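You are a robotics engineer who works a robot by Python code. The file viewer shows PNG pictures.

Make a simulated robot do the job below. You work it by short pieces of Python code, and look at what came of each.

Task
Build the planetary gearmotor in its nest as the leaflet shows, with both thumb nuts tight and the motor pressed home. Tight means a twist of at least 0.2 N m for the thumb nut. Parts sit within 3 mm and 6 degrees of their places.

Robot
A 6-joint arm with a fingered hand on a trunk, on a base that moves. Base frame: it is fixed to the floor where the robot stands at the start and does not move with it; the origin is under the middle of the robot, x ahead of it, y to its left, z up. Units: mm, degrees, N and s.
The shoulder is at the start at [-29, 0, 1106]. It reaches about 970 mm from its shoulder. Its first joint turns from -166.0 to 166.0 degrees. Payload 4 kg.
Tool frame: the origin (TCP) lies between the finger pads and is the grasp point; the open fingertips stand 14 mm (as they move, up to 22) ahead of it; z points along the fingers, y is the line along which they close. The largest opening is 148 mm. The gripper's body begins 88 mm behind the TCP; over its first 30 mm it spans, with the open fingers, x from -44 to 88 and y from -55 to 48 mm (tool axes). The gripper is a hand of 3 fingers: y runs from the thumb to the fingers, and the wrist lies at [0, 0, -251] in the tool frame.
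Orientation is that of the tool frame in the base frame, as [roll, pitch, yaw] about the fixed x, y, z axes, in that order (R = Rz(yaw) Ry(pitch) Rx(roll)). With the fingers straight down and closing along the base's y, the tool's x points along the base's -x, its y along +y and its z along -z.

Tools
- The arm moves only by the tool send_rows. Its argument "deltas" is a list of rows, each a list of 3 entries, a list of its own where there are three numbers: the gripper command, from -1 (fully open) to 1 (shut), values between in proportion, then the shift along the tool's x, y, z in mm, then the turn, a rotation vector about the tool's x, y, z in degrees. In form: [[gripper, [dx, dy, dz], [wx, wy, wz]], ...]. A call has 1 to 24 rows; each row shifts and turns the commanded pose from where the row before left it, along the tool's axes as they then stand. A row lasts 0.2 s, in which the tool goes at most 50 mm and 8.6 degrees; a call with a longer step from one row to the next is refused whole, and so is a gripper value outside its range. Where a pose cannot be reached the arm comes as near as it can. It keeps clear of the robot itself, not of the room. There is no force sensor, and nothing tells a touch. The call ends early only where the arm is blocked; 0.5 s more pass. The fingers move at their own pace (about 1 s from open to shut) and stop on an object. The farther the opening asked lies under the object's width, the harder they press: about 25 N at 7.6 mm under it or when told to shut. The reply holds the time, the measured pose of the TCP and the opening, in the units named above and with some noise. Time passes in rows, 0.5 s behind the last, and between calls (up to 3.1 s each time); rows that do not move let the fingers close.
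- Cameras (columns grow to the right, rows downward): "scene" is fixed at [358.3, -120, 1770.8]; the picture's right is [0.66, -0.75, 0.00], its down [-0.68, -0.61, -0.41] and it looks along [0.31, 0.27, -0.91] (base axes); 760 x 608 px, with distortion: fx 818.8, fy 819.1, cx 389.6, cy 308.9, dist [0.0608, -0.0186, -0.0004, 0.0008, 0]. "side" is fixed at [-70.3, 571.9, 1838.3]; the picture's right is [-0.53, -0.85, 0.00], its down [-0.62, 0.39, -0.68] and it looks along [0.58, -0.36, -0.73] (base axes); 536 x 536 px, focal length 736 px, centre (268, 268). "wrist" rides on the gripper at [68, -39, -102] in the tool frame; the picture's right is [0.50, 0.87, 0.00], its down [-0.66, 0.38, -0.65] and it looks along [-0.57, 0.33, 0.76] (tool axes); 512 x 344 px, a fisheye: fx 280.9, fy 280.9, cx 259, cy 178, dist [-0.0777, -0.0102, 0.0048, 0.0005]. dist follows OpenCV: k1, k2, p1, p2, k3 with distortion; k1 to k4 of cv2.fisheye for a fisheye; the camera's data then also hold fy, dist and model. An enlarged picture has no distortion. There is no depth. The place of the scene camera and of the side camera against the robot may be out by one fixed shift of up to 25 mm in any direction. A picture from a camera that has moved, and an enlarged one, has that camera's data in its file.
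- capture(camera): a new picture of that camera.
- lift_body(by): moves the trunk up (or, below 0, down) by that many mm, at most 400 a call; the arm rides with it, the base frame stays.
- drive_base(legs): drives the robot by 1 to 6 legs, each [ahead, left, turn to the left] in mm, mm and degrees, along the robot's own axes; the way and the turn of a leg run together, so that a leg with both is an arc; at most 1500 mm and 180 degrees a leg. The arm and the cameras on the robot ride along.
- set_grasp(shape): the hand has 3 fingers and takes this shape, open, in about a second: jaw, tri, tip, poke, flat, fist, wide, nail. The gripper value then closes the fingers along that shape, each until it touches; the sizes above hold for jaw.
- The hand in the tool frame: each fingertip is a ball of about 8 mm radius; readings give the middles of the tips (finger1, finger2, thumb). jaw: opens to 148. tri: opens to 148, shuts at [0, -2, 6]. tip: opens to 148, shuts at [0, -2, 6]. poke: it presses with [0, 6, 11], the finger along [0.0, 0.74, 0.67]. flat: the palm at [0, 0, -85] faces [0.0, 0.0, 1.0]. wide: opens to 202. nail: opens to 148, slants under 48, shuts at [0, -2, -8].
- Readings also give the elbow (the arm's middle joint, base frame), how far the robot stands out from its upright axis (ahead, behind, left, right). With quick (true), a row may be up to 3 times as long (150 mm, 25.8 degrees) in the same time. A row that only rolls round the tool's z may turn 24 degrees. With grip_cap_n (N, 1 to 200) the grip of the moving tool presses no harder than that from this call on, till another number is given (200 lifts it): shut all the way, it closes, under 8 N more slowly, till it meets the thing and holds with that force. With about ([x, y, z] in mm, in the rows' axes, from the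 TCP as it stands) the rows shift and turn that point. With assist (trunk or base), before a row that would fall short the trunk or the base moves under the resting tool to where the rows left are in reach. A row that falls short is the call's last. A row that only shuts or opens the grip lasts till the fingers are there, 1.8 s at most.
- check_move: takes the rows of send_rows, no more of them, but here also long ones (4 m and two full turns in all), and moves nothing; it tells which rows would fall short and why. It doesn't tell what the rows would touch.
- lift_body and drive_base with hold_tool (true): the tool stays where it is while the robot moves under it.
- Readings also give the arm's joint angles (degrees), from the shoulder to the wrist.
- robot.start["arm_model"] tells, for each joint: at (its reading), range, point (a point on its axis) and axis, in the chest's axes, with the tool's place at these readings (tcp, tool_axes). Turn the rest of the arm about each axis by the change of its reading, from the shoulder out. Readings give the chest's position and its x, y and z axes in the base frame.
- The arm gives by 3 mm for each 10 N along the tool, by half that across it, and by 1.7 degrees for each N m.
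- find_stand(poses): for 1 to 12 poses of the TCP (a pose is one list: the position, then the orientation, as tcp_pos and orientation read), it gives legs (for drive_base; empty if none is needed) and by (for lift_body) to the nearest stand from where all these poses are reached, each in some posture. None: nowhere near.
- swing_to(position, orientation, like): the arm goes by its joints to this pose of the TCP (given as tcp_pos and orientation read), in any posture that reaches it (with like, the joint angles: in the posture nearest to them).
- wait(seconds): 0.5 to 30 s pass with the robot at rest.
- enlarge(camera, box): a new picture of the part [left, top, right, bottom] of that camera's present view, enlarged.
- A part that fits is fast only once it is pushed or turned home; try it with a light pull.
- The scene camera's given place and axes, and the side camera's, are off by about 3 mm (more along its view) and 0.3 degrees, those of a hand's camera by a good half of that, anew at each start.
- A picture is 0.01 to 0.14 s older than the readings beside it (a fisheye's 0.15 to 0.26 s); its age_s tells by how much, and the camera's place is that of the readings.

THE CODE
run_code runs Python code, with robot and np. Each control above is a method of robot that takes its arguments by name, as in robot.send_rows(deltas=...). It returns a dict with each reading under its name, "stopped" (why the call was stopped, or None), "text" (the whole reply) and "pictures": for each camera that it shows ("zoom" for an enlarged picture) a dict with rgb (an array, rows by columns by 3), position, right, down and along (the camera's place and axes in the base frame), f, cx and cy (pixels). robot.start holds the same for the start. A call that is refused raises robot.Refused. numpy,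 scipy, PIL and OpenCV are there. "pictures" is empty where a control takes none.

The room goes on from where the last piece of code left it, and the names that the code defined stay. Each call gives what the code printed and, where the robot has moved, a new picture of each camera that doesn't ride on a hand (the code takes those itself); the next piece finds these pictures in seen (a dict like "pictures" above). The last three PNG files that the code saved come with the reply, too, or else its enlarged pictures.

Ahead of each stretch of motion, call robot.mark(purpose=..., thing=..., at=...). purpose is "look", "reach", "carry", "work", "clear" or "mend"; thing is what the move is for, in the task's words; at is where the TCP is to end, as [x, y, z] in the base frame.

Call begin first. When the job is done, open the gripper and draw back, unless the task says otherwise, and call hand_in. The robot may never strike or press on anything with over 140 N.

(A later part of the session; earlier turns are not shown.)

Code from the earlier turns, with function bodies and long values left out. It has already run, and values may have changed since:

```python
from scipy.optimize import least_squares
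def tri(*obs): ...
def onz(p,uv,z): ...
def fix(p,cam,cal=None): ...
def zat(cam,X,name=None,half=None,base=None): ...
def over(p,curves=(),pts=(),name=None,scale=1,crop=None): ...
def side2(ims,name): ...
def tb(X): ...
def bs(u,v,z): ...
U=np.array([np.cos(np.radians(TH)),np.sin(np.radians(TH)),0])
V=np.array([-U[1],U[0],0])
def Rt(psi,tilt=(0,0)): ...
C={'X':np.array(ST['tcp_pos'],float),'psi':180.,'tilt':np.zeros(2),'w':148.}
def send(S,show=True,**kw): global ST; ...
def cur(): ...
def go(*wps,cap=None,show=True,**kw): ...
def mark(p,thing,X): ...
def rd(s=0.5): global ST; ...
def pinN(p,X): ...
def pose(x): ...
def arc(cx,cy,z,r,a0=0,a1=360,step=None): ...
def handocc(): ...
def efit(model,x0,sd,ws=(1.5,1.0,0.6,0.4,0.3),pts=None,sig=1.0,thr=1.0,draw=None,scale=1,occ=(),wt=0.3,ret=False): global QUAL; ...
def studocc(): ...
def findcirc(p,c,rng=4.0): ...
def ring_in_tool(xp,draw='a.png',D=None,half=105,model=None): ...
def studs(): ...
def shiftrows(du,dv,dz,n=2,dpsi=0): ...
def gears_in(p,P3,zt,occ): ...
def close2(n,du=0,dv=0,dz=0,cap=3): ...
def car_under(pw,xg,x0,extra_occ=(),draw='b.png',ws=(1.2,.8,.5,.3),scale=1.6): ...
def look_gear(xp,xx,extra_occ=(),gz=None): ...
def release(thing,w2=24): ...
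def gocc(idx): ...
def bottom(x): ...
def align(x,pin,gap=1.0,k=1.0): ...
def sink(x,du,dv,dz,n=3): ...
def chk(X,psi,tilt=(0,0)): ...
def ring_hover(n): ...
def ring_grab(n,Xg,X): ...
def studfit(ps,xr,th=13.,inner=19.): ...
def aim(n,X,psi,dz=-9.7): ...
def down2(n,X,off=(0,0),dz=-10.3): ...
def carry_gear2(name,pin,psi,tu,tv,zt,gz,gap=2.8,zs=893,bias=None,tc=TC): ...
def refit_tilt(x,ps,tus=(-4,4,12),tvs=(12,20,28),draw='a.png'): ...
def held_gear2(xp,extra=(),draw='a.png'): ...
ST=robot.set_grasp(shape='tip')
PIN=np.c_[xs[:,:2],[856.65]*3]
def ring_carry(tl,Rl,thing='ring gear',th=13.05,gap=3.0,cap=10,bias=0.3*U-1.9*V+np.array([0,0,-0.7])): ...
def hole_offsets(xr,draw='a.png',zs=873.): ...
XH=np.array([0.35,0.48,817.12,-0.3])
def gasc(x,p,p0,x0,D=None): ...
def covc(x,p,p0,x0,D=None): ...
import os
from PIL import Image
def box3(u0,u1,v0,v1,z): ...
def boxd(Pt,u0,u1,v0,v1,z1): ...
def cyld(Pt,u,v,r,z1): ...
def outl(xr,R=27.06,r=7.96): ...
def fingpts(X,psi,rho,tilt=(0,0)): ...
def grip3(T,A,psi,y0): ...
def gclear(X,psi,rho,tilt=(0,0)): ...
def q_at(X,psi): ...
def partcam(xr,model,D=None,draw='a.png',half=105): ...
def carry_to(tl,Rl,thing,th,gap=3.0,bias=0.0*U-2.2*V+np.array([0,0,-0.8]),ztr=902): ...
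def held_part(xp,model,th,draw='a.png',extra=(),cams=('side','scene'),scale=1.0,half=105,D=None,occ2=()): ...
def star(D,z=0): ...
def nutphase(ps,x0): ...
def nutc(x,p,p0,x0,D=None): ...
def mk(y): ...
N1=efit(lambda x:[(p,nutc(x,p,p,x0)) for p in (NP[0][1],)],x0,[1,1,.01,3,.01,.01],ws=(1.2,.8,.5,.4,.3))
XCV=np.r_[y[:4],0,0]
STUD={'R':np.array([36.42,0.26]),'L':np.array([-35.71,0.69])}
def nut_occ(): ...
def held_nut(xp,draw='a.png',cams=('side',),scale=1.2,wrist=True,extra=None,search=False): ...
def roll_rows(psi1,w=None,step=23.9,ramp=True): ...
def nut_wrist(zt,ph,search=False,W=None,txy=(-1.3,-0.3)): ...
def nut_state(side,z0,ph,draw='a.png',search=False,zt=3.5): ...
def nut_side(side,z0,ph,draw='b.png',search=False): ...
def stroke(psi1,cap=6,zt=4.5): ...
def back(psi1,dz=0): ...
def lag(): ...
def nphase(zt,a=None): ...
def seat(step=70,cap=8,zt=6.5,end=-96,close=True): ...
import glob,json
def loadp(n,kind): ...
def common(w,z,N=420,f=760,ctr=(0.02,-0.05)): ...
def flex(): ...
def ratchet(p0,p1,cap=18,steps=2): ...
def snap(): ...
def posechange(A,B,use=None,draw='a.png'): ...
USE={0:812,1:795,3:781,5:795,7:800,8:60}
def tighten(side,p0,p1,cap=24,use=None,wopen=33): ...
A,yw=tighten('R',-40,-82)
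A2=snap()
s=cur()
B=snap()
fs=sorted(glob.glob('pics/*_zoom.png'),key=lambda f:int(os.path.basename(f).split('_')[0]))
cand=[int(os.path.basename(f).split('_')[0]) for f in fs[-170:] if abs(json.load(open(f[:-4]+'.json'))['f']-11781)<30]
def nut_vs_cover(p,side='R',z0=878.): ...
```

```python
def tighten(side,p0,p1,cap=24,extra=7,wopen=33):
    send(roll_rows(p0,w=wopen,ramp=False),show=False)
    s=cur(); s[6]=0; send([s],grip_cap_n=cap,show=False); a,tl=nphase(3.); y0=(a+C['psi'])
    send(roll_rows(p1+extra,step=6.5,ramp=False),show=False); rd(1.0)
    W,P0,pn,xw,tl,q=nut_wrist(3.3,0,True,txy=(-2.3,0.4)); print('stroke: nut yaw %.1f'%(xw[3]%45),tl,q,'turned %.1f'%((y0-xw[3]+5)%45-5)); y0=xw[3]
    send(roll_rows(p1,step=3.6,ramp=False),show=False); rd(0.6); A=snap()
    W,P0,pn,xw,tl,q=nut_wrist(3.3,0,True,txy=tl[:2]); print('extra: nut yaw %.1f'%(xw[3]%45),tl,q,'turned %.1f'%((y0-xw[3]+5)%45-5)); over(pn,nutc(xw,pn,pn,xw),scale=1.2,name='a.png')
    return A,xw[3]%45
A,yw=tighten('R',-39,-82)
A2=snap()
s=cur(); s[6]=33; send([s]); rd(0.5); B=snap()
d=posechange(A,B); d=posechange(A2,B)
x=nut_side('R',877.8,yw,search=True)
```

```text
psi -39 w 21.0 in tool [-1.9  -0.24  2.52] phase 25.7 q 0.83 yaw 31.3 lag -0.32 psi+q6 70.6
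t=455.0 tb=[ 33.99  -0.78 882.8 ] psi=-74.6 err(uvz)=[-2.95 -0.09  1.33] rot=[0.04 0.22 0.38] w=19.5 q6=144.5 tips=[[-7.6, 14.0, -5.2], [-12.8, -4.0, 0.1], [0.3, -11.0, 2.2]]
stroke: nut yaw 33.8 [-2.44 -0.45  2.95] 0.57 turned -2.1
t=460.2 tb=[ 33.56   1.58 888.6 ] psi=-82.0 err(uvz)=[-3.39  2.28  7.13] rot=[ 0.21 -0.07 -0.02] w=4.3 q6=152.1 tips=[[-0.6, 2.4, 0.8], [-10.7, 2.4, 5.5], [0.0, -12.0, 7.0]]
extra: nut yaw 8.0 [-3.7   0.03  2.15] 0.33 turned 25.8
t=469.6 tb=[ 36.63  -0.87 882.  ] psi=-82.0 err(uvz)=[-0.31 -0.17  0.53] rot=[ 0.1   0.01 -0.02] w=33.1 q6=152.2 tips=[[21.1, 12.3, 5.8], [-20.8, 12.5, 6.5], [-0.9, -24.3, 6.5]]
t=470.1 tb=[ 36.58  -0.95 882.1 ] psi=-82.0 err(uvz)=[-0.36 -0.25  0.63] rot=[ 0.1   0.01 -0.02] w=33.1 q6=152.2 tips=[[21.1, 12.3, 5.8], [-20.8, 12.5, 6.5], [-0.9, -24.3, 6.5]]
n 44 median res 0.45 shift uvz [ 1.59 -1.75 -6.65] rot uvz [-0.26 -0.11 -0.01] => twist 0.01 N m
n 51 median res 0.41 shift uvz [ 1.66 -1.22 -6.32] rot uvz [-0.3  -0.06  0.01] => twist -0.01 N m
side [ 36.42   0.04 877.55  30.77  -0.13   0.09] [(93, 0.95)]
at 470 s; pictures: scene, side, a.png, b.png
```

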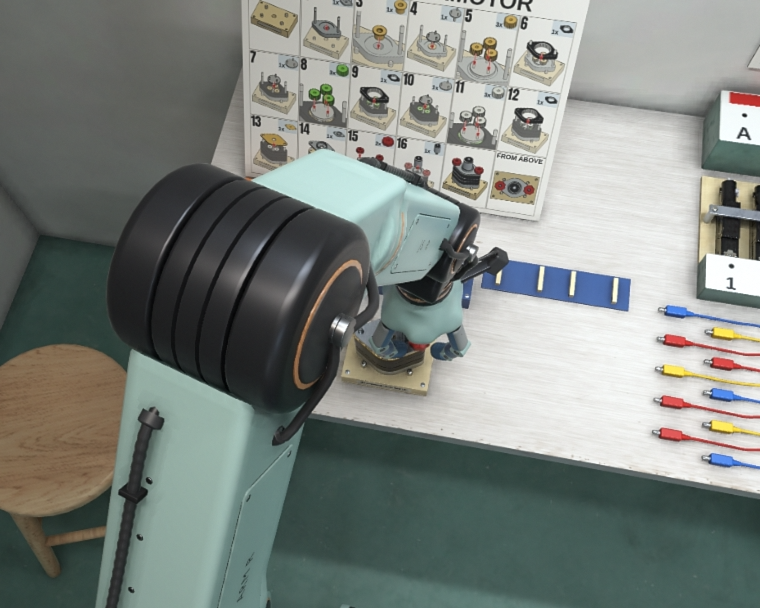

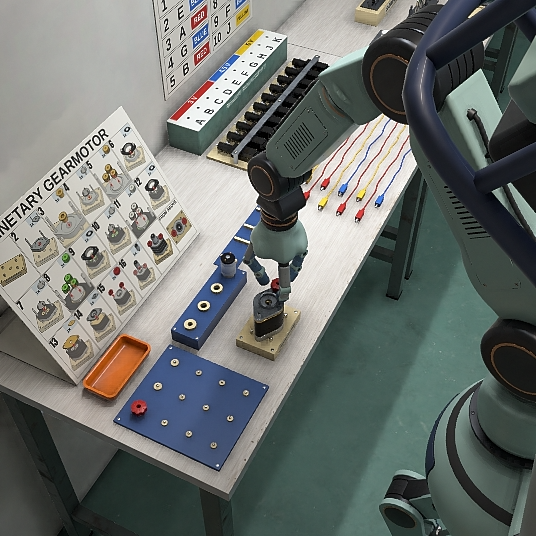

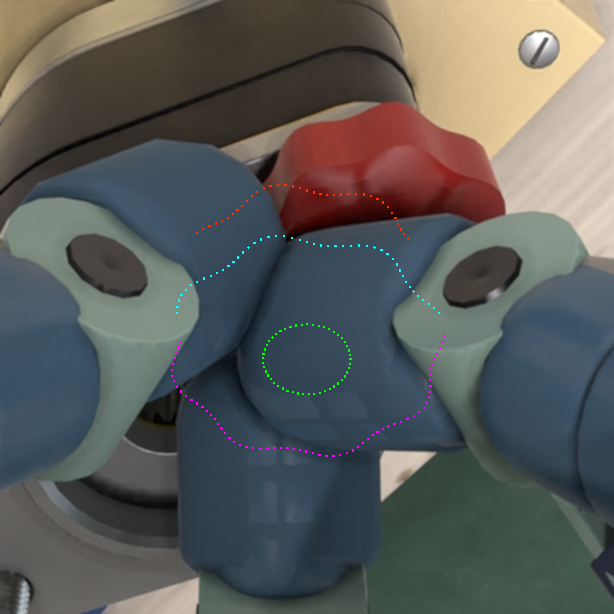

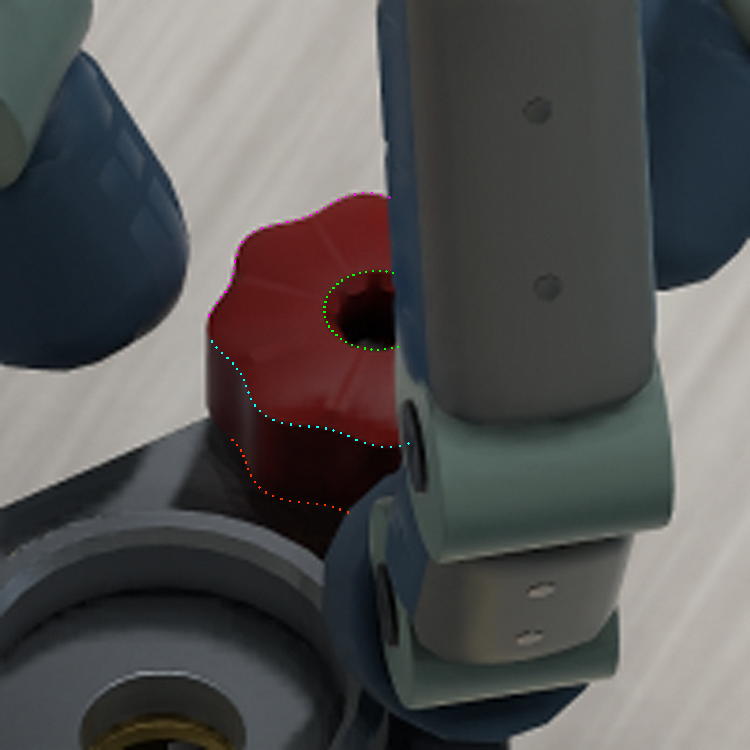

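```python
mark('mend','thumb nut',C['X']-[0,0,2])
rows=roll_rows(-47,w=33,ramp=False); t=rows[-1].copy(); t[2]-=2.2; t[:3]+=0.3*V; send(rows+[t],show=False)
s=cur(); s[6]=0; send([s],grip_cap_n=20,show=False); a,tl=nphase(1.); y0=a+C['psi']; print(ST['fingertips'])
if tl[2]<1.8:
    send(roll_rows(-64,step=6,ramp=False)); 
    W,P0,pn,xw,tl,q=nut_wrist(tl[2],y0%45,False,txy=(-2,0.2)); print('nut yaw %.1f'%(xw[3]%45),tl,q,'turned %.1f'%((y0-xw[3]+5)%45-5)); over(pn,nutc(xw,pn,pn,xw),scale=1.2,name='a.png')
    A=snap(); rd(0.5); A2=snap()
    W,P0,pn,xw,tl,q=nut_wrist(tl[2],xw[3],True,txy=tl[:2]); print('nut yaw %.1f'%(xw[3]%45),tl,q,'turned %.1f'%((y0-xw[3]+5)%45-5)); over(pn,nutc(xw,pn,pn,xw),scale=1.2,name='c.png')
    s=cur(); s[6]=33; send([s]); rd(0.5); B=snap()
    d=posechange(A,B); d=posechange(A2,B)
    x=nut_side('R',877.8,xw[3],search=True)
```

```text
psi -47 w 22.1 in tool [-2.29 -0.34  0.39] phase 33.4 q 0.86 yaw 31.3 lag -0.12 psi+q6 70.4
[[14.5, 9.3, 5.7], [-16.0, 9.3, 5.1], [-0.1, -18.3, 5.4]]
t=477.3 tb=[ 35.45  -1.08 878.  ] psi=-63.6 err(uvz)=[-1.5  -0.69 -1.27] rot=[-0.09 -0.04  0.38] w=22.3 q6=134.0 tips=[[17.5, 5.5, 6.1], [-14.3, 11.6, 5.5], [-0.6, -16.5, 5.1]]
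nut yaw 29.2 [-1.71 -0.32  0.3 ] 0.81 turned 2.2
t=481.2 tb=[ 35.86  -0.98 878.2 ] psi=-63.3 err(uvz)=[-1.09 -0.58 -1.07] rot=[-0.05 -0.13  0.68] w=21.8 q6=133.7 tips=[[14.6, 9.2, 6.3], [-15.7, 9.0, 5.1], [-0.6, -16.5, 5.1]]
nut yaw 28.0 [-2.36 -0.23  0.34] 0.85 turned 3.4
t=488.4 tb=[ 35.67  -1.1  878.4 ] psi=-64.0 err(uvz)=[-1.27 -0.7  -0.87] rot=[-0.14 -0.18 -0.02] w=32.9 q6=134.3 tips=[[21.7, 11.7, 5.8], [-21.0, 12.5, 5.9], [0.2, -23.9, 5.5]]
t=488.9 tb=[ 35.67  -1.1  878.4 ] psi=-64.0 err(uvz)=[-1.27 -0.7  -0.87] rot=[-0.14 -0.18 -0.02] w=32.9 q6=134.3 tips=[[21.7, 11.7, 5.8], [-21.0, 12.5, 5.9], [0.2, -23.9, 5.5]]
n 61 median res 0.07 shift uvz [-0.01 -0.02  0.26] rot uvz [-0.04  0.04 -0.57] => twist 0.34 N m
n 61 median res 0.08 shift uvz [-0.15 -0.14  0.31] rot uvz [-0.01 -0.   -0.62] => twist 0.36 N m
side [ 36.42  -0.57 877.31  74.37  -0.24   0.24] [(194, 0.94)]
at 489 s; pictures: scene, side, a.png, c.png, b.png
```

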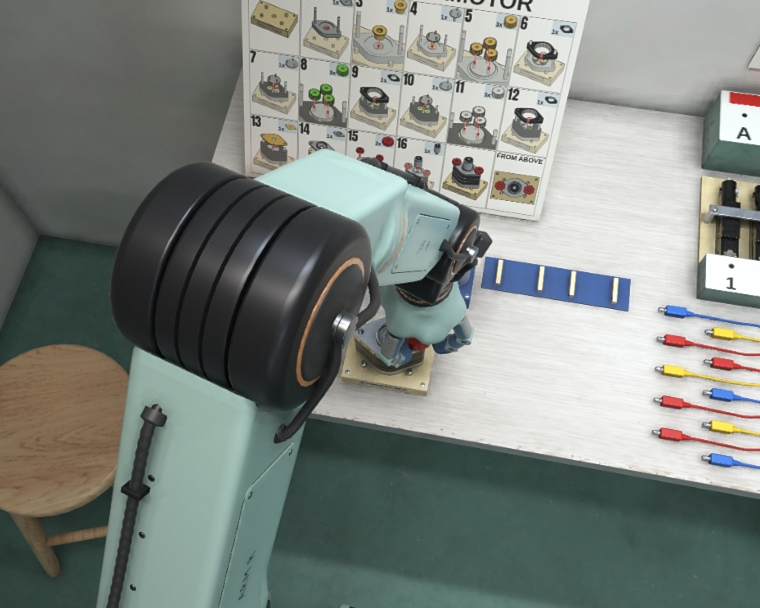

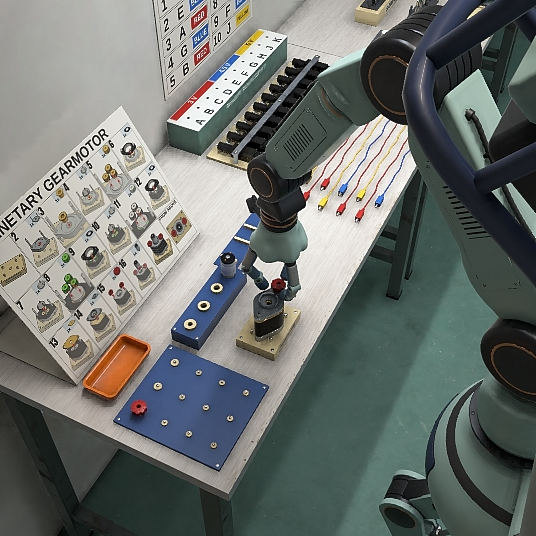

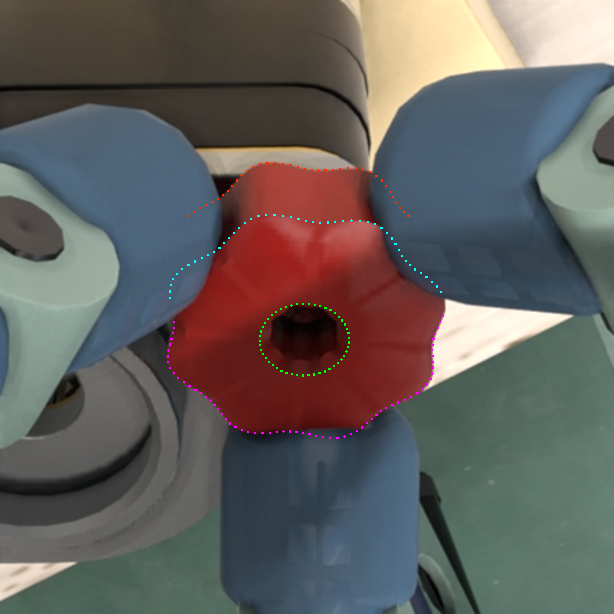

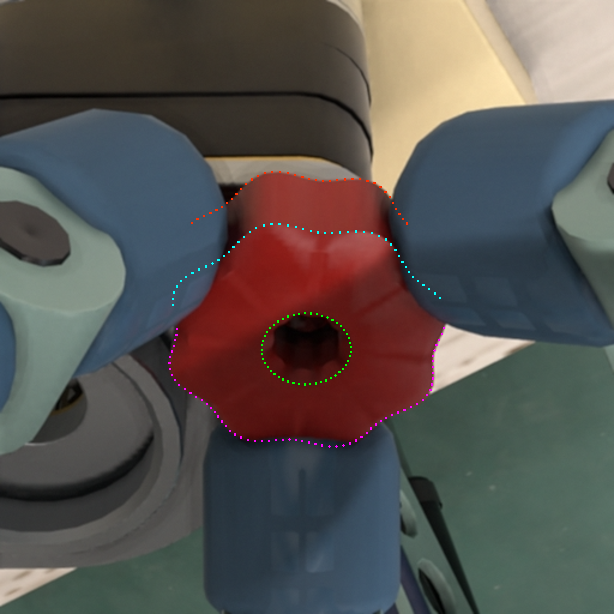

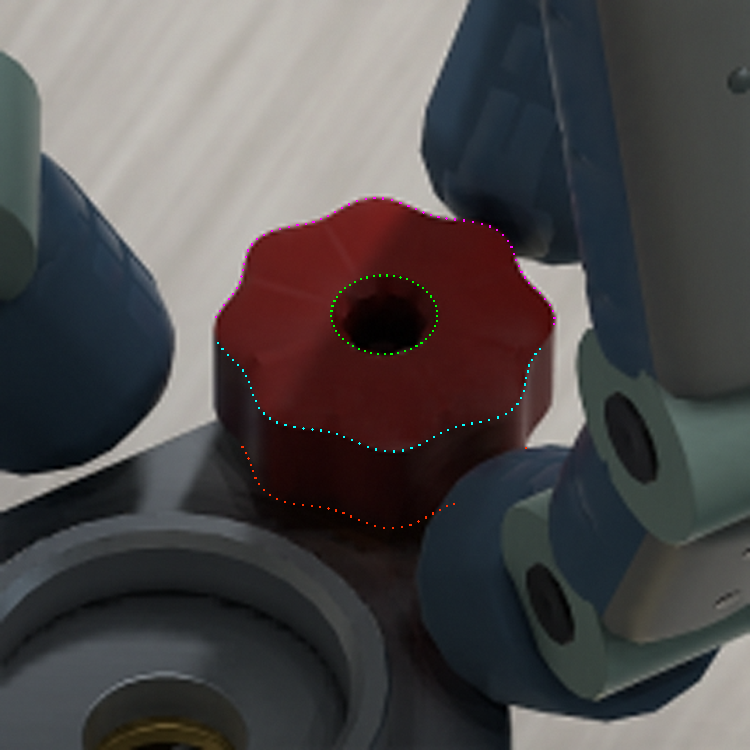

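```python
NUTS=[np.r_[36.42,-0.4,877.4]]
XN=bs(N1[0],N1[1],N1[2]+3.3)
mark('clear','thumb nut',np.r_[C['X'][:2],903])
go({'dz':11,'v':8},show=False)
mark('reach','thumb nut',XN)
Xh=XN+0.8*U+0.3*V
go({'z':905,'psi':C['psi']+8,'v':14,'r':9},{'X':np.r_[Xh[:2],885],'psi':82,'w':34,'v':45,'r':40},{'X':Xh+[0,0,22],'psi':90,'v':20},show=False); rd(0.5)
ps=[fix(zat(c,bs(0,0,858),half=h),c) for c,h in(('side',34),('scene',45))]
x0=XCV.copy(); O=studocc()+handocc()+[('disc',bs(36.4,-0.4,z),13.4,1) for z in(877.4,873,868.4)]
xc=efit(lambda x:[(p,covc(x,p,p,x0)) for p in ps],x0,[1,1,1,2,2,2],ws=(1.5,1,.6,.4,.3),occ=O); print('cover',xc,QUAL)
x1=np.r_[36.4,-0.5,877.4,29.4,0,0]; xn=efit(lambda x:[(p,nutc(x,p,p,x1)) for p in ps],x1,[1,1,1,2,2,2],ws=(1.,.6,.4,.3)); print('nut',xn,QUAL)
side2([over(p,covc(xc,p,p,x0)+nutc(xn,p,p,x1)+studs()[1:],scale=1.4) for p in ps],'b.png'); PCV=ps
tl,Rl=ring_in_tool(N1,draw='c.png',model=nutc,half=60)
```

```text
t=495.2 tb=[-249.94  114.38  831.  ] psi=90.0 err(uvz)=[-0.11  0.63  0.72] rot=[-0.1  -0.3  -0.02] w=33.9 q6=19.9 tips=[[21.7, 11.7, 5.8], [-21.7, 12.1, 5.9], [0.0, -24.8, 5.4]]
cover [  0.82   0.82 863.95  -1.5   -0.04   0.09] [(268, 0.74), (261, 0.87)]
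nut [ 36.29  -0.62 877.55  29.41  -0.34   0.35] [(209, 0.89), (191, 0.97)]
wrist-only [-251.41  110.69  806.74   22.69    0.28    0.4 ] [(183, 0.96)] in tool [-0.98 -2.69 25.28]
at 495 s; pictures: scene, side, b.png, c.png
```

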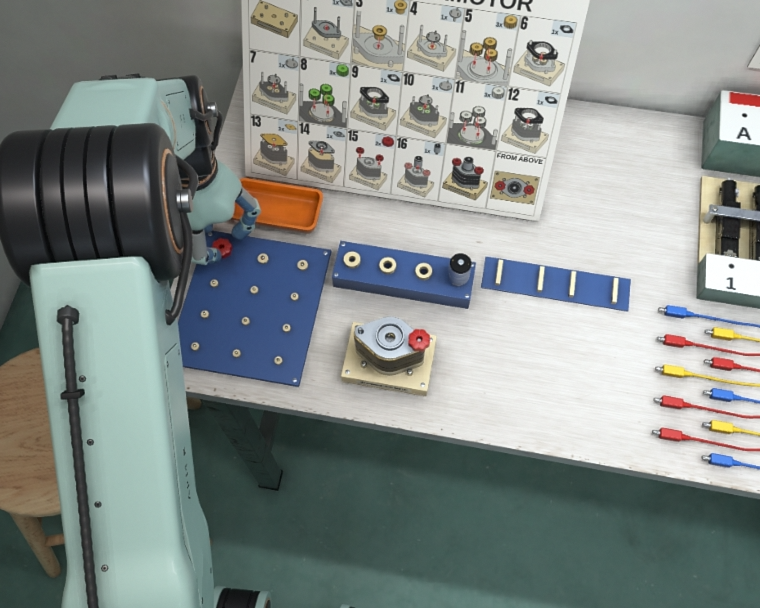

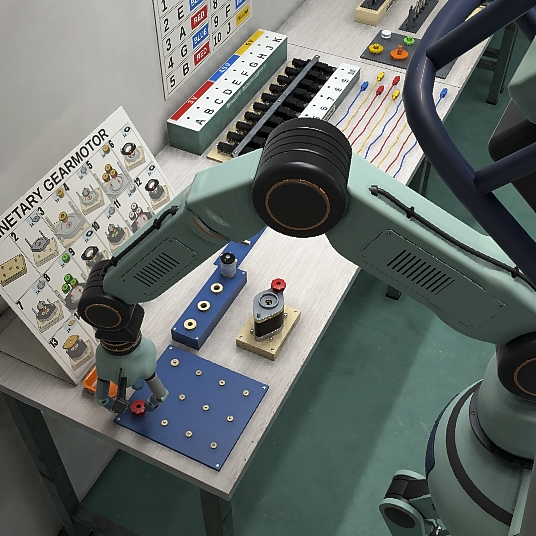

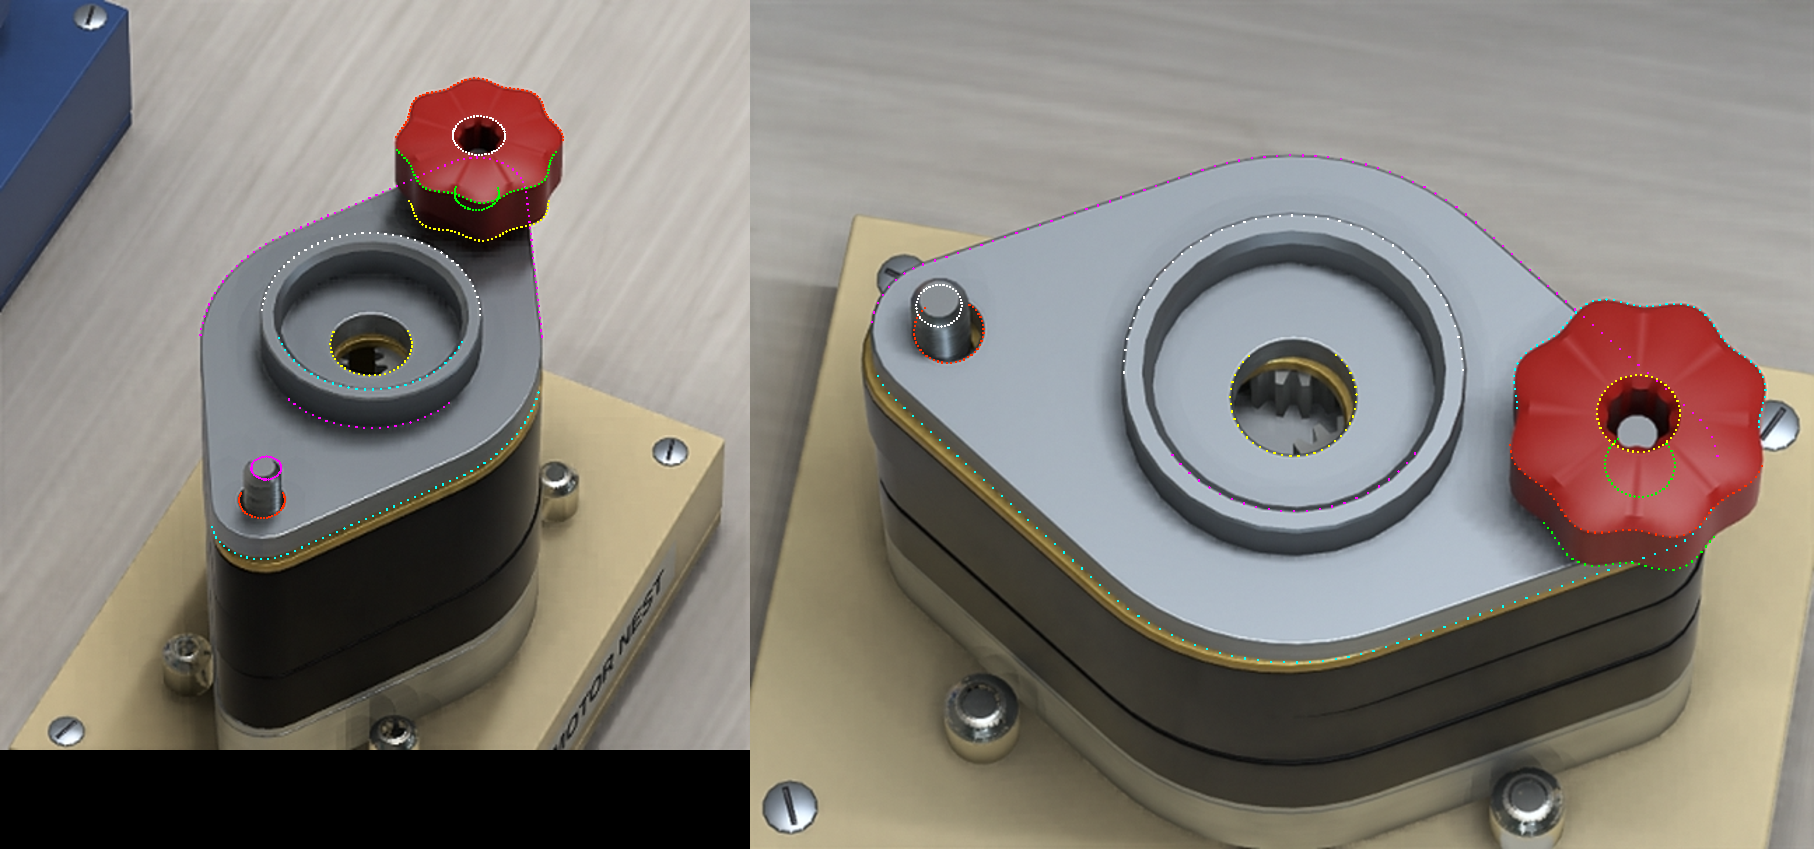

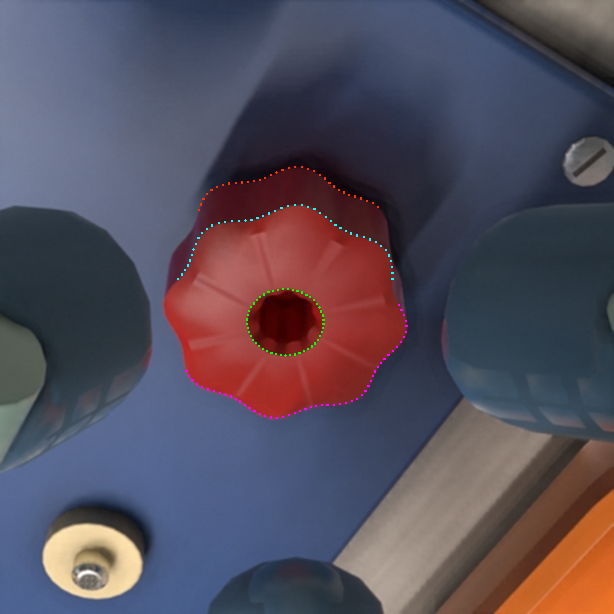

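```python
XCV2=xc.copy()
pa=fix(zat('scene',bs(0.5,0.8,860),half=11),'scene'); pb=fix(zat('side',bs(0.5,0.8,862),half=8),'side')
print(PIN if 'PIN' in globals() else None)
def gears3(cx,cy,th,z=856.65,R=11.4,rt=None):
    return [pose([cx+R*np.cos(np.radians(th+120*k)),cy+R*np.sin(np.radians(th+120*k)),z])(arc(0,0,0,rt or 8.4)) for k in range(3)]
gam=lambda im: Image.fromarray(np.clip((np.array(im)/255.)**0.6*255,0,255).astype('uint8'))
side2([gam(over(p,[],scale=1.4)) for p in(pa,pb)],'a.png')
```

```text
[[ -0.22  13.79 856.65]
 [-11.81  -5.47 856.65]
 [ 10.79  -6.   856.65]]
at 495 s; pictures: a.png
```

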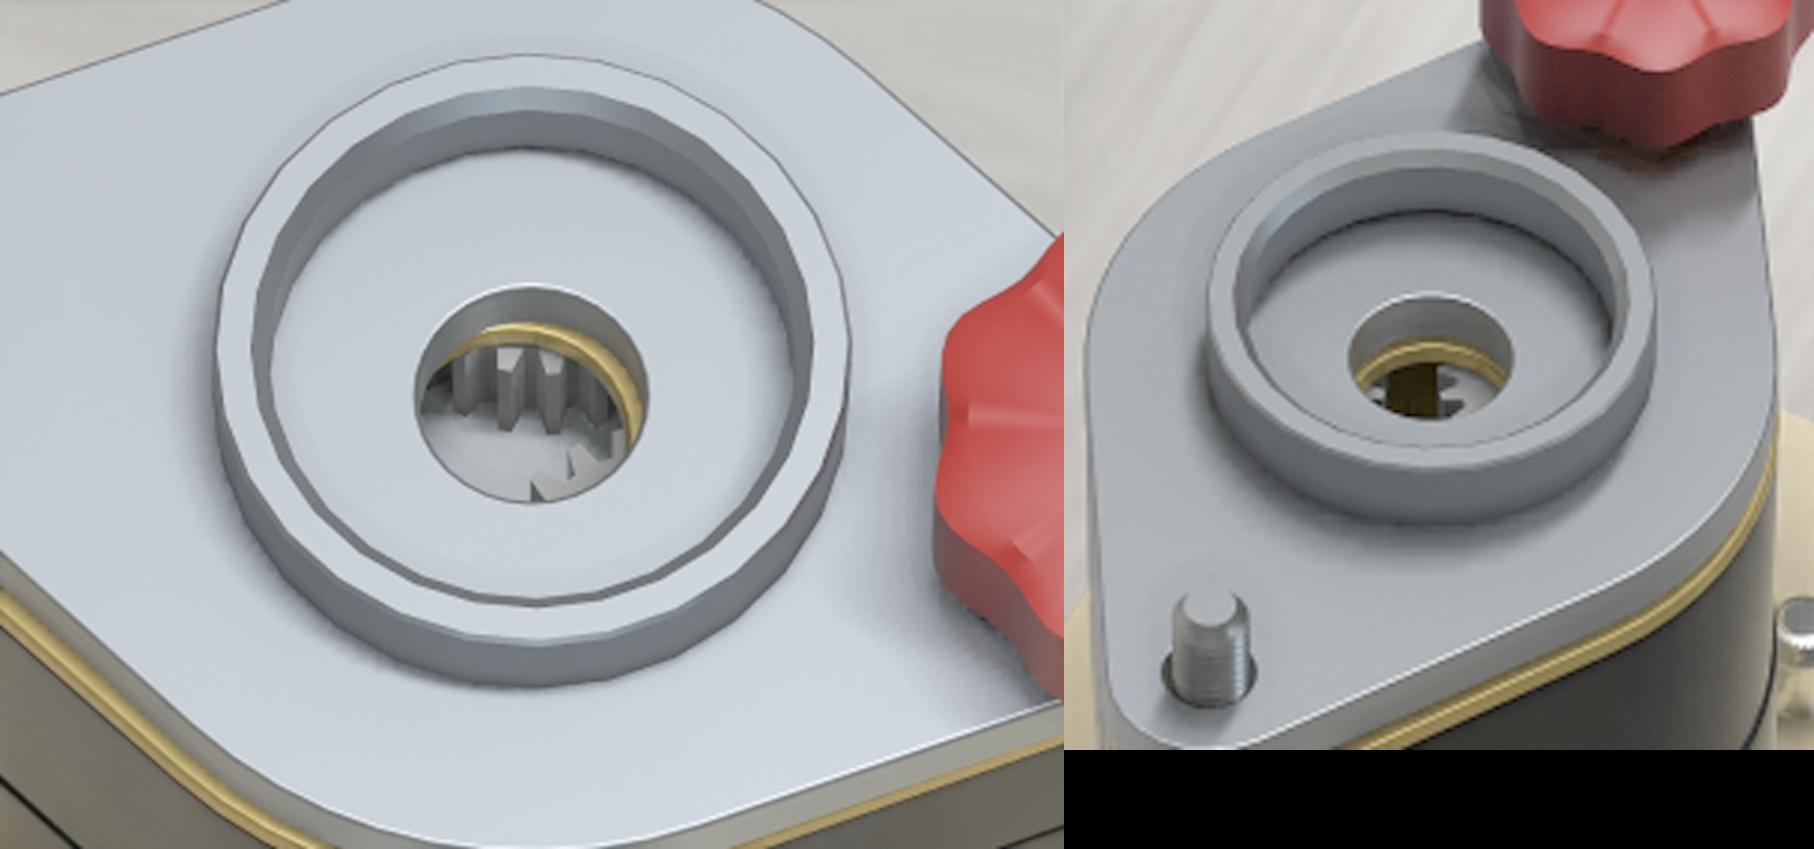

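```python
cs=[pose(q)(arc(0,0,0,9.12)) for q in PIN]+[pose(q)(arc(0,0,0,7.45)) for q in PIN]
im=gam(over(pa,cs,scale=5,crop=(285,190,475,370))); im.save('a.png'); print(im.size)
im=gam(over(pb,cs,scale=6,crop=(190,190,335,310))); im.save('b.png')
old=[n for n in range(1640,1700) if os.path.exists(f'pics/{n}_zoom.json')]
print([(n,round(json.load(open(f'pics/{n}_zoom.json'))['f']),round(json.load(open(f'pics/{n}_zoom.json'))['position'][0])) for n in old])
```

```text
(950, 900)
[(1643, 580, 876), (1648, 1160, 622), (1649, 1569, 622), (1650, 634, 622), (1651, 574, 622), (1652, 5482, -70), (1653, 6482, 358), (1658, 1158, 620), (1659, 1560, 620), (1660, 635, 620), (1661, 574, 620), (1662, 5482, -70), (1663, 6482, 358), (1668, 1162, 621), (1669, 1522, 621), (1670, 625, 621), (1671, 569, 621), (1672, 5482, -70), (1673, 6459, 358), (1678, 1162, 622), (1679, 1513, 622), (1680, 619, 622), (1681, 571, 622), (1682, 5482, -70), (1683, 6459, 358), (1685, 12823, 358), (1686, 11781, -70), (1687, 12823, 358), (1688, 11781, -70), (1690, 1110, 622), (1692, 1162, 622), (1693, 1513, 622), (1694, 619, 622), (1695, 1690, 622), (1699, 5804, -70)]
at 495 s; pictures: a.png, b.png
```

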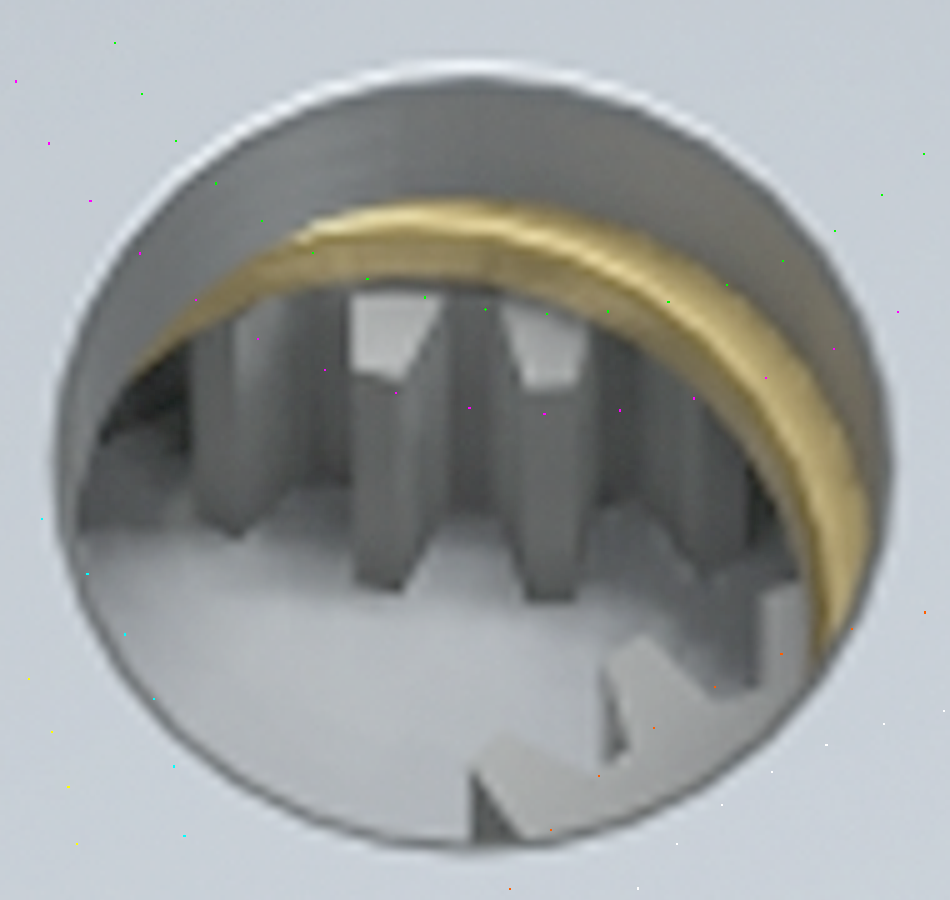

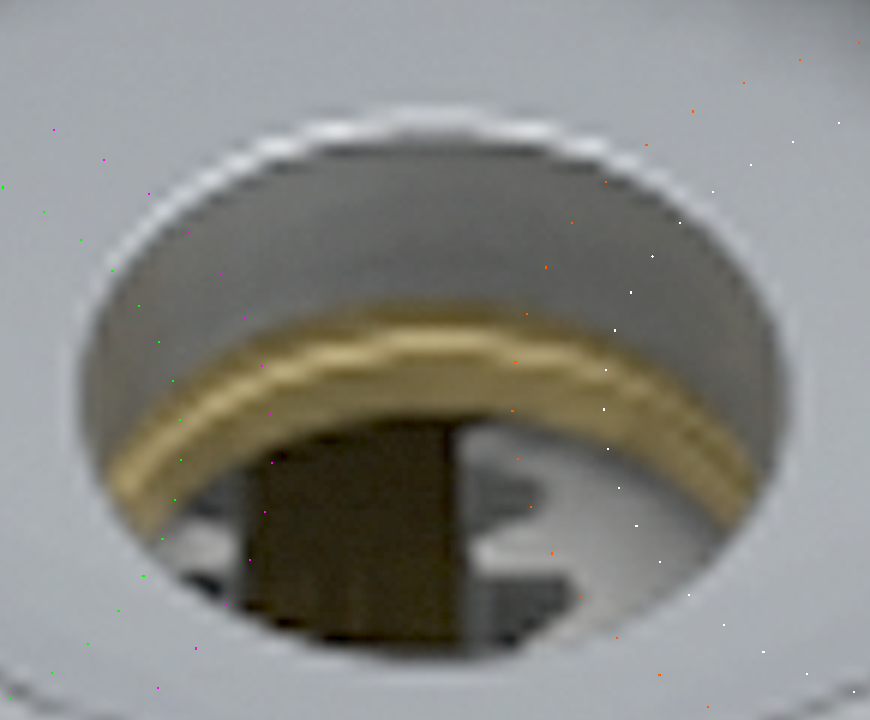

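```python
tipsA={'G0':[(378,375),(549,386)],'G2':[(486,752),(626,648),(782,590)]}
tipsB={'G0':[(234,546)],'G2':[(472,552),(462,440)]}
PT={}
for k in tipsA:
    a=[tb(onz(pa,(np.array(t)+0.5)/5-0.5+[285,190],856.65)) for t in tipsA[k]]; b=[tb(onz(pb,(np.array(t)+0.5)/6-0.5+[190,190],856.65)) for t in tipsB[k]]
    if k=='G0': a+=[tb(onz(pa,(np.array(t)+0.5)/5-0.5+[285,190],856.65-9.0)) for t in[(225,528),(381,585),(550,597),(715,570)]]
    PT[k]=np.array(a+b)[:,:2]; print(k,PT[k])
    c0=PIN[0 if k=='G0' else 2][:2]; use=PT[k] if k=='G2' else PT[k][[0,1,-1]]
    s=least_squares(lambda c:np.r_[(np.linalg.norm(use-c,axis=1)-9.1)/0.1,(c-c0)/3],c0); print(k,'centre',s.x,'was',c0,'res',s.fun[:-2]*0.1)
```

```text
G0 [[-1.43  5.01]
 [ 1.22  5.3 ]
 [-4.02  5.66]
 [-1.44  5.14]
 [ 1.2   5.42]
 [ 3.66  6.32]
 [ 1.29  5.21]]
G0 centre [-0.88 14.1 ] was [-0.22 13.79] res [ 0.   -0.06  0.05]
G2 [[ 1.35 -0.9 ]
 [ 3.18  1.2 ]
 [ 5.39  2.58]
 [ 3.11  1.26]
 [ 5.42  2.62]]
G2 centre [ 9.05 -5.72] was [10.79 -6.  ] res [-0.02 -0.03 -0.02  0.07 -0.  ]
at 495 s; pictures: none, as the robot has not moved
```

```python
Xt=C['X']+Rt(C['psi'])@np.array([0.2,-2.0,0])+[0,0,-21.9]
go({'X':Xt+[0,0,12],'v':8,'r':3},{'X':Xt+[0,0,3],'v':7,'r':1},{'X':Xt,'v':3,'w':30},show=False); rd(0.5)
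tl,Rl=ring_in_tool(N1,draw='c.png',model=nutc,half=60)
pL=[fix(zat('scene',bs(-35.7,1,873),half=10),'scene'),fix(zat('side',bs(-35.7,1,873),half=7),'side')]; obs=[]
for p in pL:
    st=pose([-35.7,1.2,873.2])(arc(0,0,0,1.95)); obs.append((p,pinN(p,st).mean(0)+findcirc(p,st,1.5)[0]))
t,e=tri(*obs); print('left stud top',tb(t),e)
```

```text
t=497.3 tb=[-250.05  111.87  809.1 ] psi=90.0 err(uvz)=[-0.02  0.13  0.72] rot=[-0.1  -0.3  -0.02] w=31.3 q6=20.1 tips=[[20.2, 11.0, 5.3], [-21.0, 11.0, 4.9], [-0.1, -23.1, 6.0]]
wrist-only [-249.96  109.58  806.23   22.74    0.53    0.3 ] [(180, 0.96)] in tool [-1.3  -1.01  1.69]
left stud top [-35.77   1.41 872.9 ] 0.07261558615612969
at 497 s; pictures: scene, side, c.png
```

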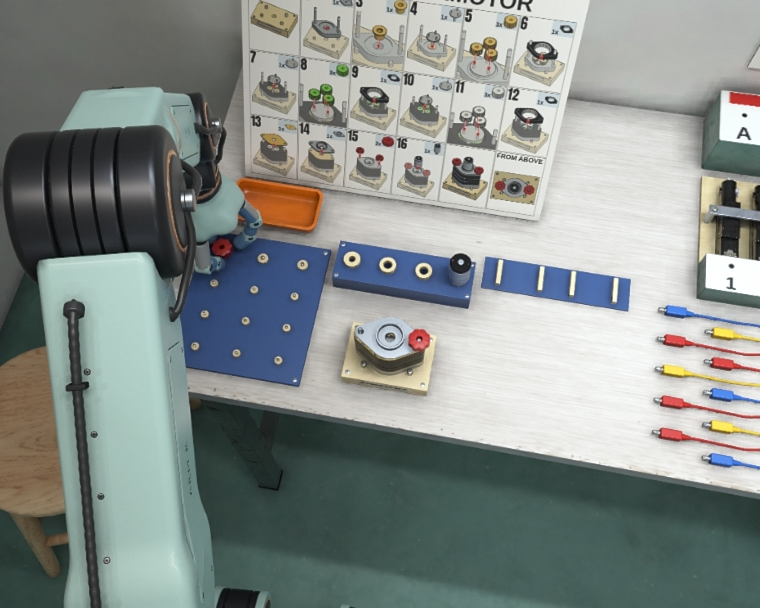

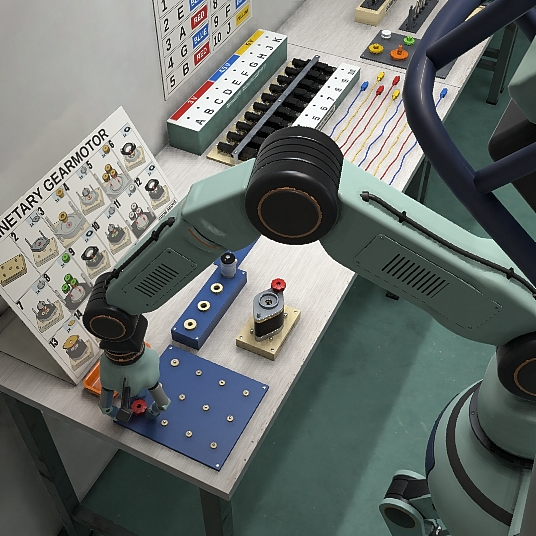

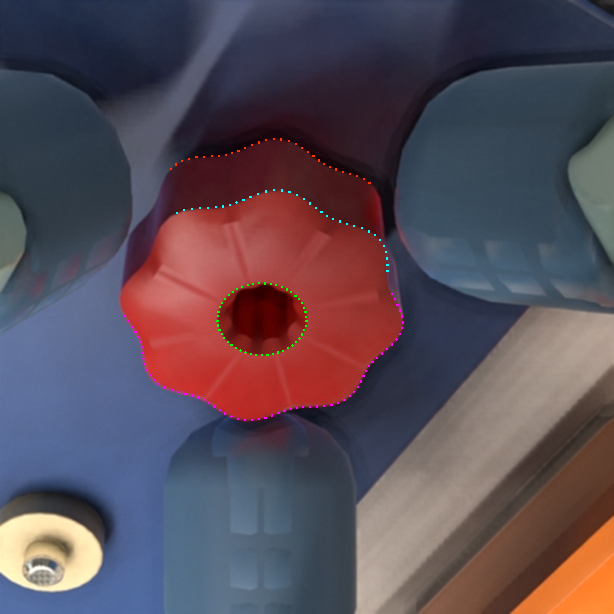

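```python
STUD['L']=np.array([-35.77,1.41]); STUD['R']=np.array([36.29,-0.62]); XH_old=XH.copy(); XH=np.array(XH,float); XH[:2]=(STUD['L']+STUD['R'])/2; XH[3]=-1.61; XCV=XCV2.copy()
s=cur(); s[:3]+=Rt(C['psi'])@np.array([-0.1,-0.5,0])+[0,0,1.0]; s2=s.copy(); s2[6]=0
send([s,s2],grip_cap_n=6)
tl,Rl=ring_in_tool(N1,draw='c.png',model=nutc,half=60)
```

```text
t=498.4 tb=[-250.49  112.49  808.2 ] psi=90.0 err(uvz)=[-0.56  1.25 -1.18] rot=[-0.1  -0.2  -0.02] w=24.3 q6=20.2 tips=[[17.4, 11.0, 5.4], [-16.6, 9.6, 5.6], [-0.1, -18.0, 5.7]]
wrist-only [-250.96  111.61  806.74   21.67    0.19    0.14] [(151, 0.91)] in tool [-2.41  0.02  2.92]
at 498 s; pictures: scene, side, c.png
```

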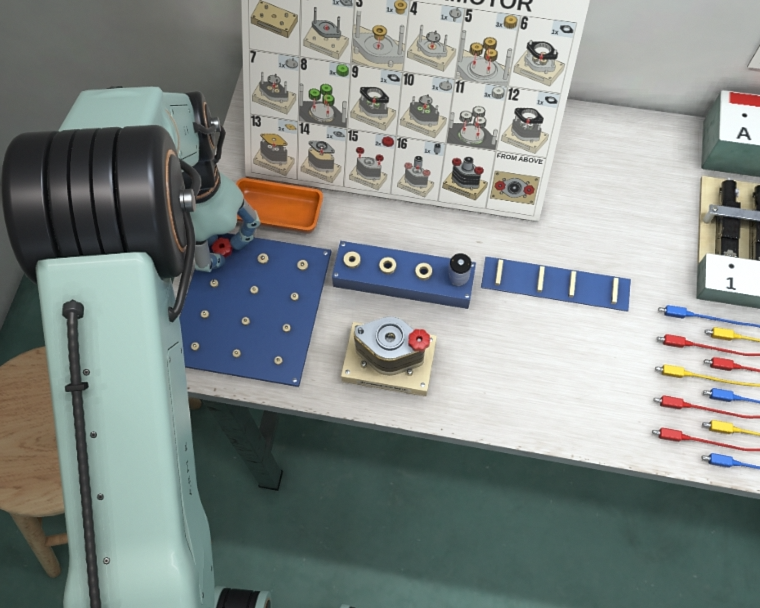

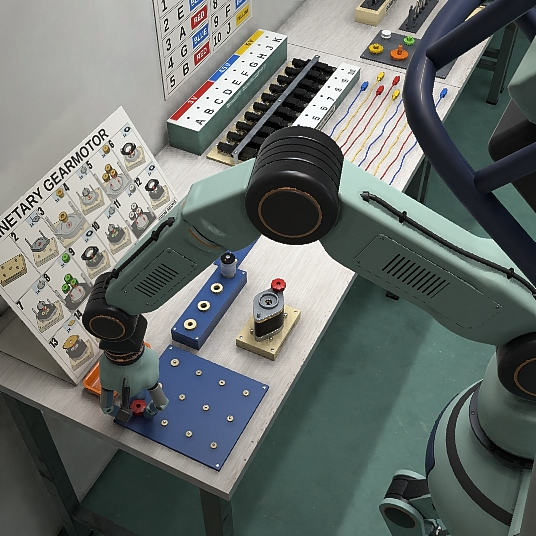

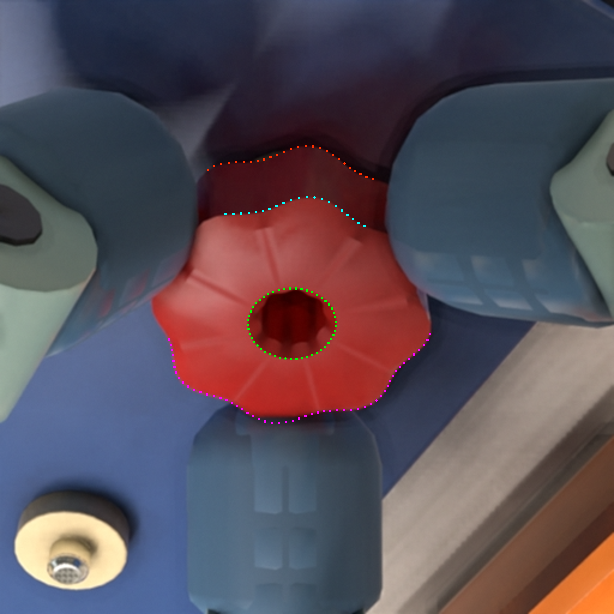

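```python
psi=250.; bias=np.array([0.25,-0.7,-0.7]); Rn=Rt(psi); tl=np.array([-1.5,-0.1,2.9])
tg=bs(STUD['L'][0]-bias[0],STUD['L'][1]-bias[1],873.2+2+14-bias[2])-Rn@tl
mark('carry','thumb nut',tg-[0,0,8])
go({'dz':13,'v':7,'r':3},{'z':895,'psi':135,'v':34,'r':50},{'X':np.r_[tg[:2],907],'psi':psi,'v':42,'r':7},{'X':tg,'v':6},show=False,cap=6); rd(0.6)
xn,tl,ps=held_nut(np.r_[STUD['L'],889.2,(21.7+160)%45,0,0])
```

```text
t=504.7 tb=[-35.08   1.21 892.8 ] psi=249.7 err(uvz)=[-0.43 -0.29 -0.  ] rot=[-0.32  0.01 -0.32] w=23.4 q6=-167.8 tips=[[15.6, 10.4, 5.3], [-16.6, 9.6, 5.6], [-0.1, -18.0, 5.7]]
cam [ 0.   -1.42 -1.29 -0.25  0.02 -0.02] res [0.1]
true TCP [-34.03   1.1  891.58] minus command [ 0.62 -0.4  -1.22] rot [-0.44 -0.48 -0.51]
wrist: in tool [-2.24  0.42  2.47] phase in hand 21.6 q 0.92 -> [-36.25   1.47 889.09   1.59  -1.27  -0.65]
nut [-36.07   1.47 889.35   1.73  -1.13  -0.73] [(151, 0.91), (87, 0.69)] hub bottom [-35.89   1.2  875.35]
at 505 s; pictures: scene, side, a.png
```

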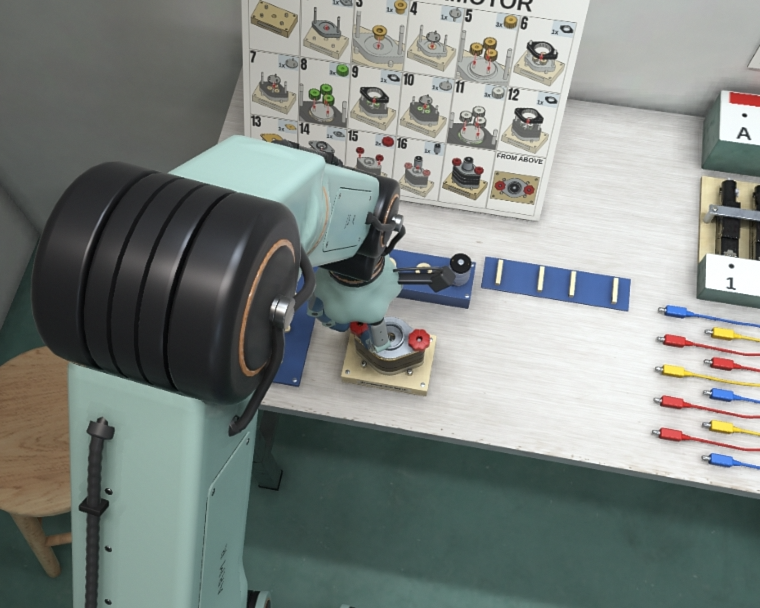

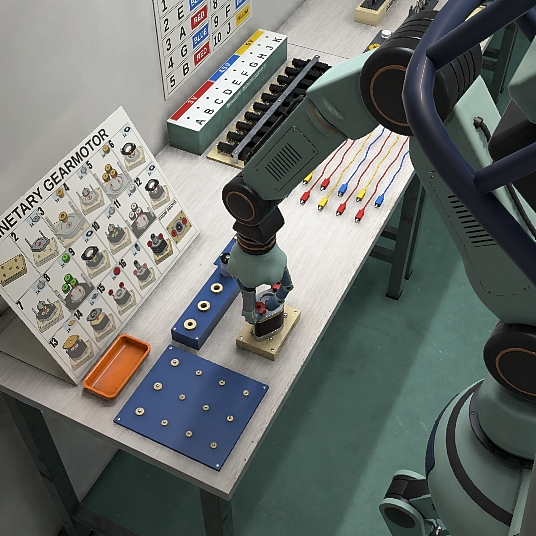

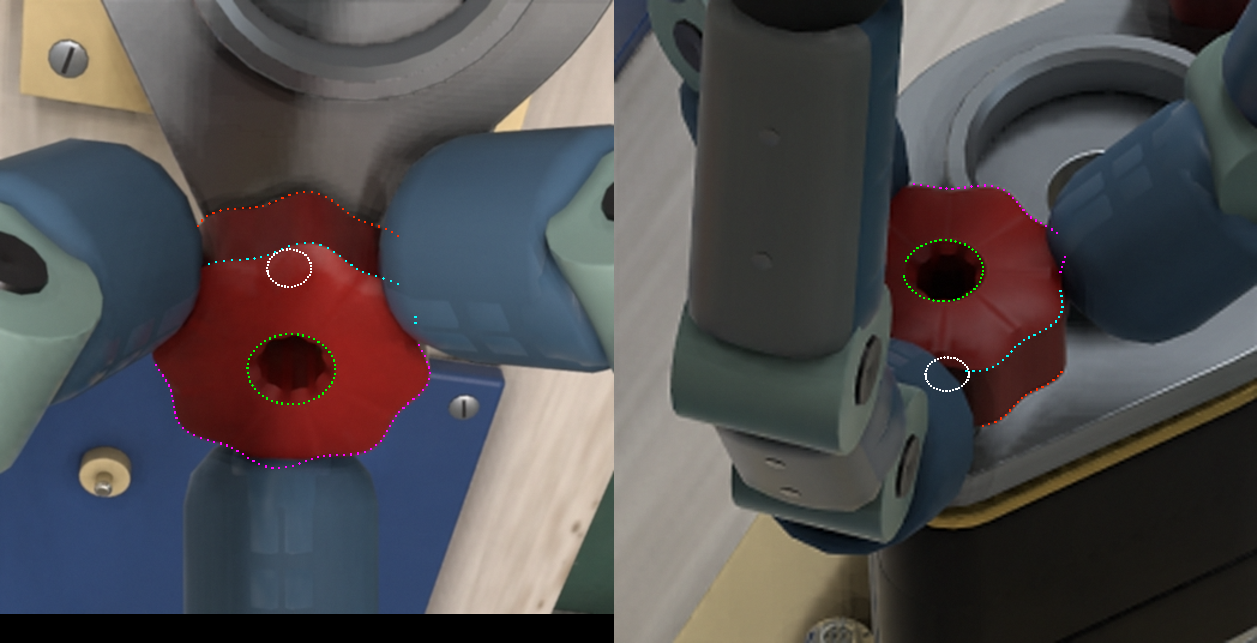

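```python
send(shiftrows(0.3,0.2,-6.9,n=4),show=False); rd(0.5)
xn,tl,ps=held_nut(np.r_[STUD['L'],882.8,1.7,-1,-0.7])
```

```text
t=506.2 tb=[-34.71   1.81 884.7 ] psi=249.7 err(uvz)=[-0.37  0.1  -1.2 ] rot=[-0.32  0.01 -0.32] w=23.5 q6=-168.1 tips=[[15.6, 10.4, 5.3], [-17.2, 9.8, 5.2], [-0.1, -18.0, 5.7]]
cam [-0.34 -0.97 -1.39 -0.24  0.13 -0.09] res [0.2 0.1]
true TCP [-33.5    1.33 883.85] minus command [ 0.84 -0.37 -2.05] rot [-0.52 -0.22 -0.49]
wrist: in tool [-2.69  0.75  2.3 ] phase in hand 21.7 q 0.94 -> [-36.27   1.54 881.54   1.69  -0.25  -0.35]
nut [-36.16   1.56 881.72   1.52   0.13  -0.54] [(152, 0.93), (87, 0.41)] hub bottom [-36.03   1.59 867.72]
at 506 s; pictures: scene, side, a.png
```

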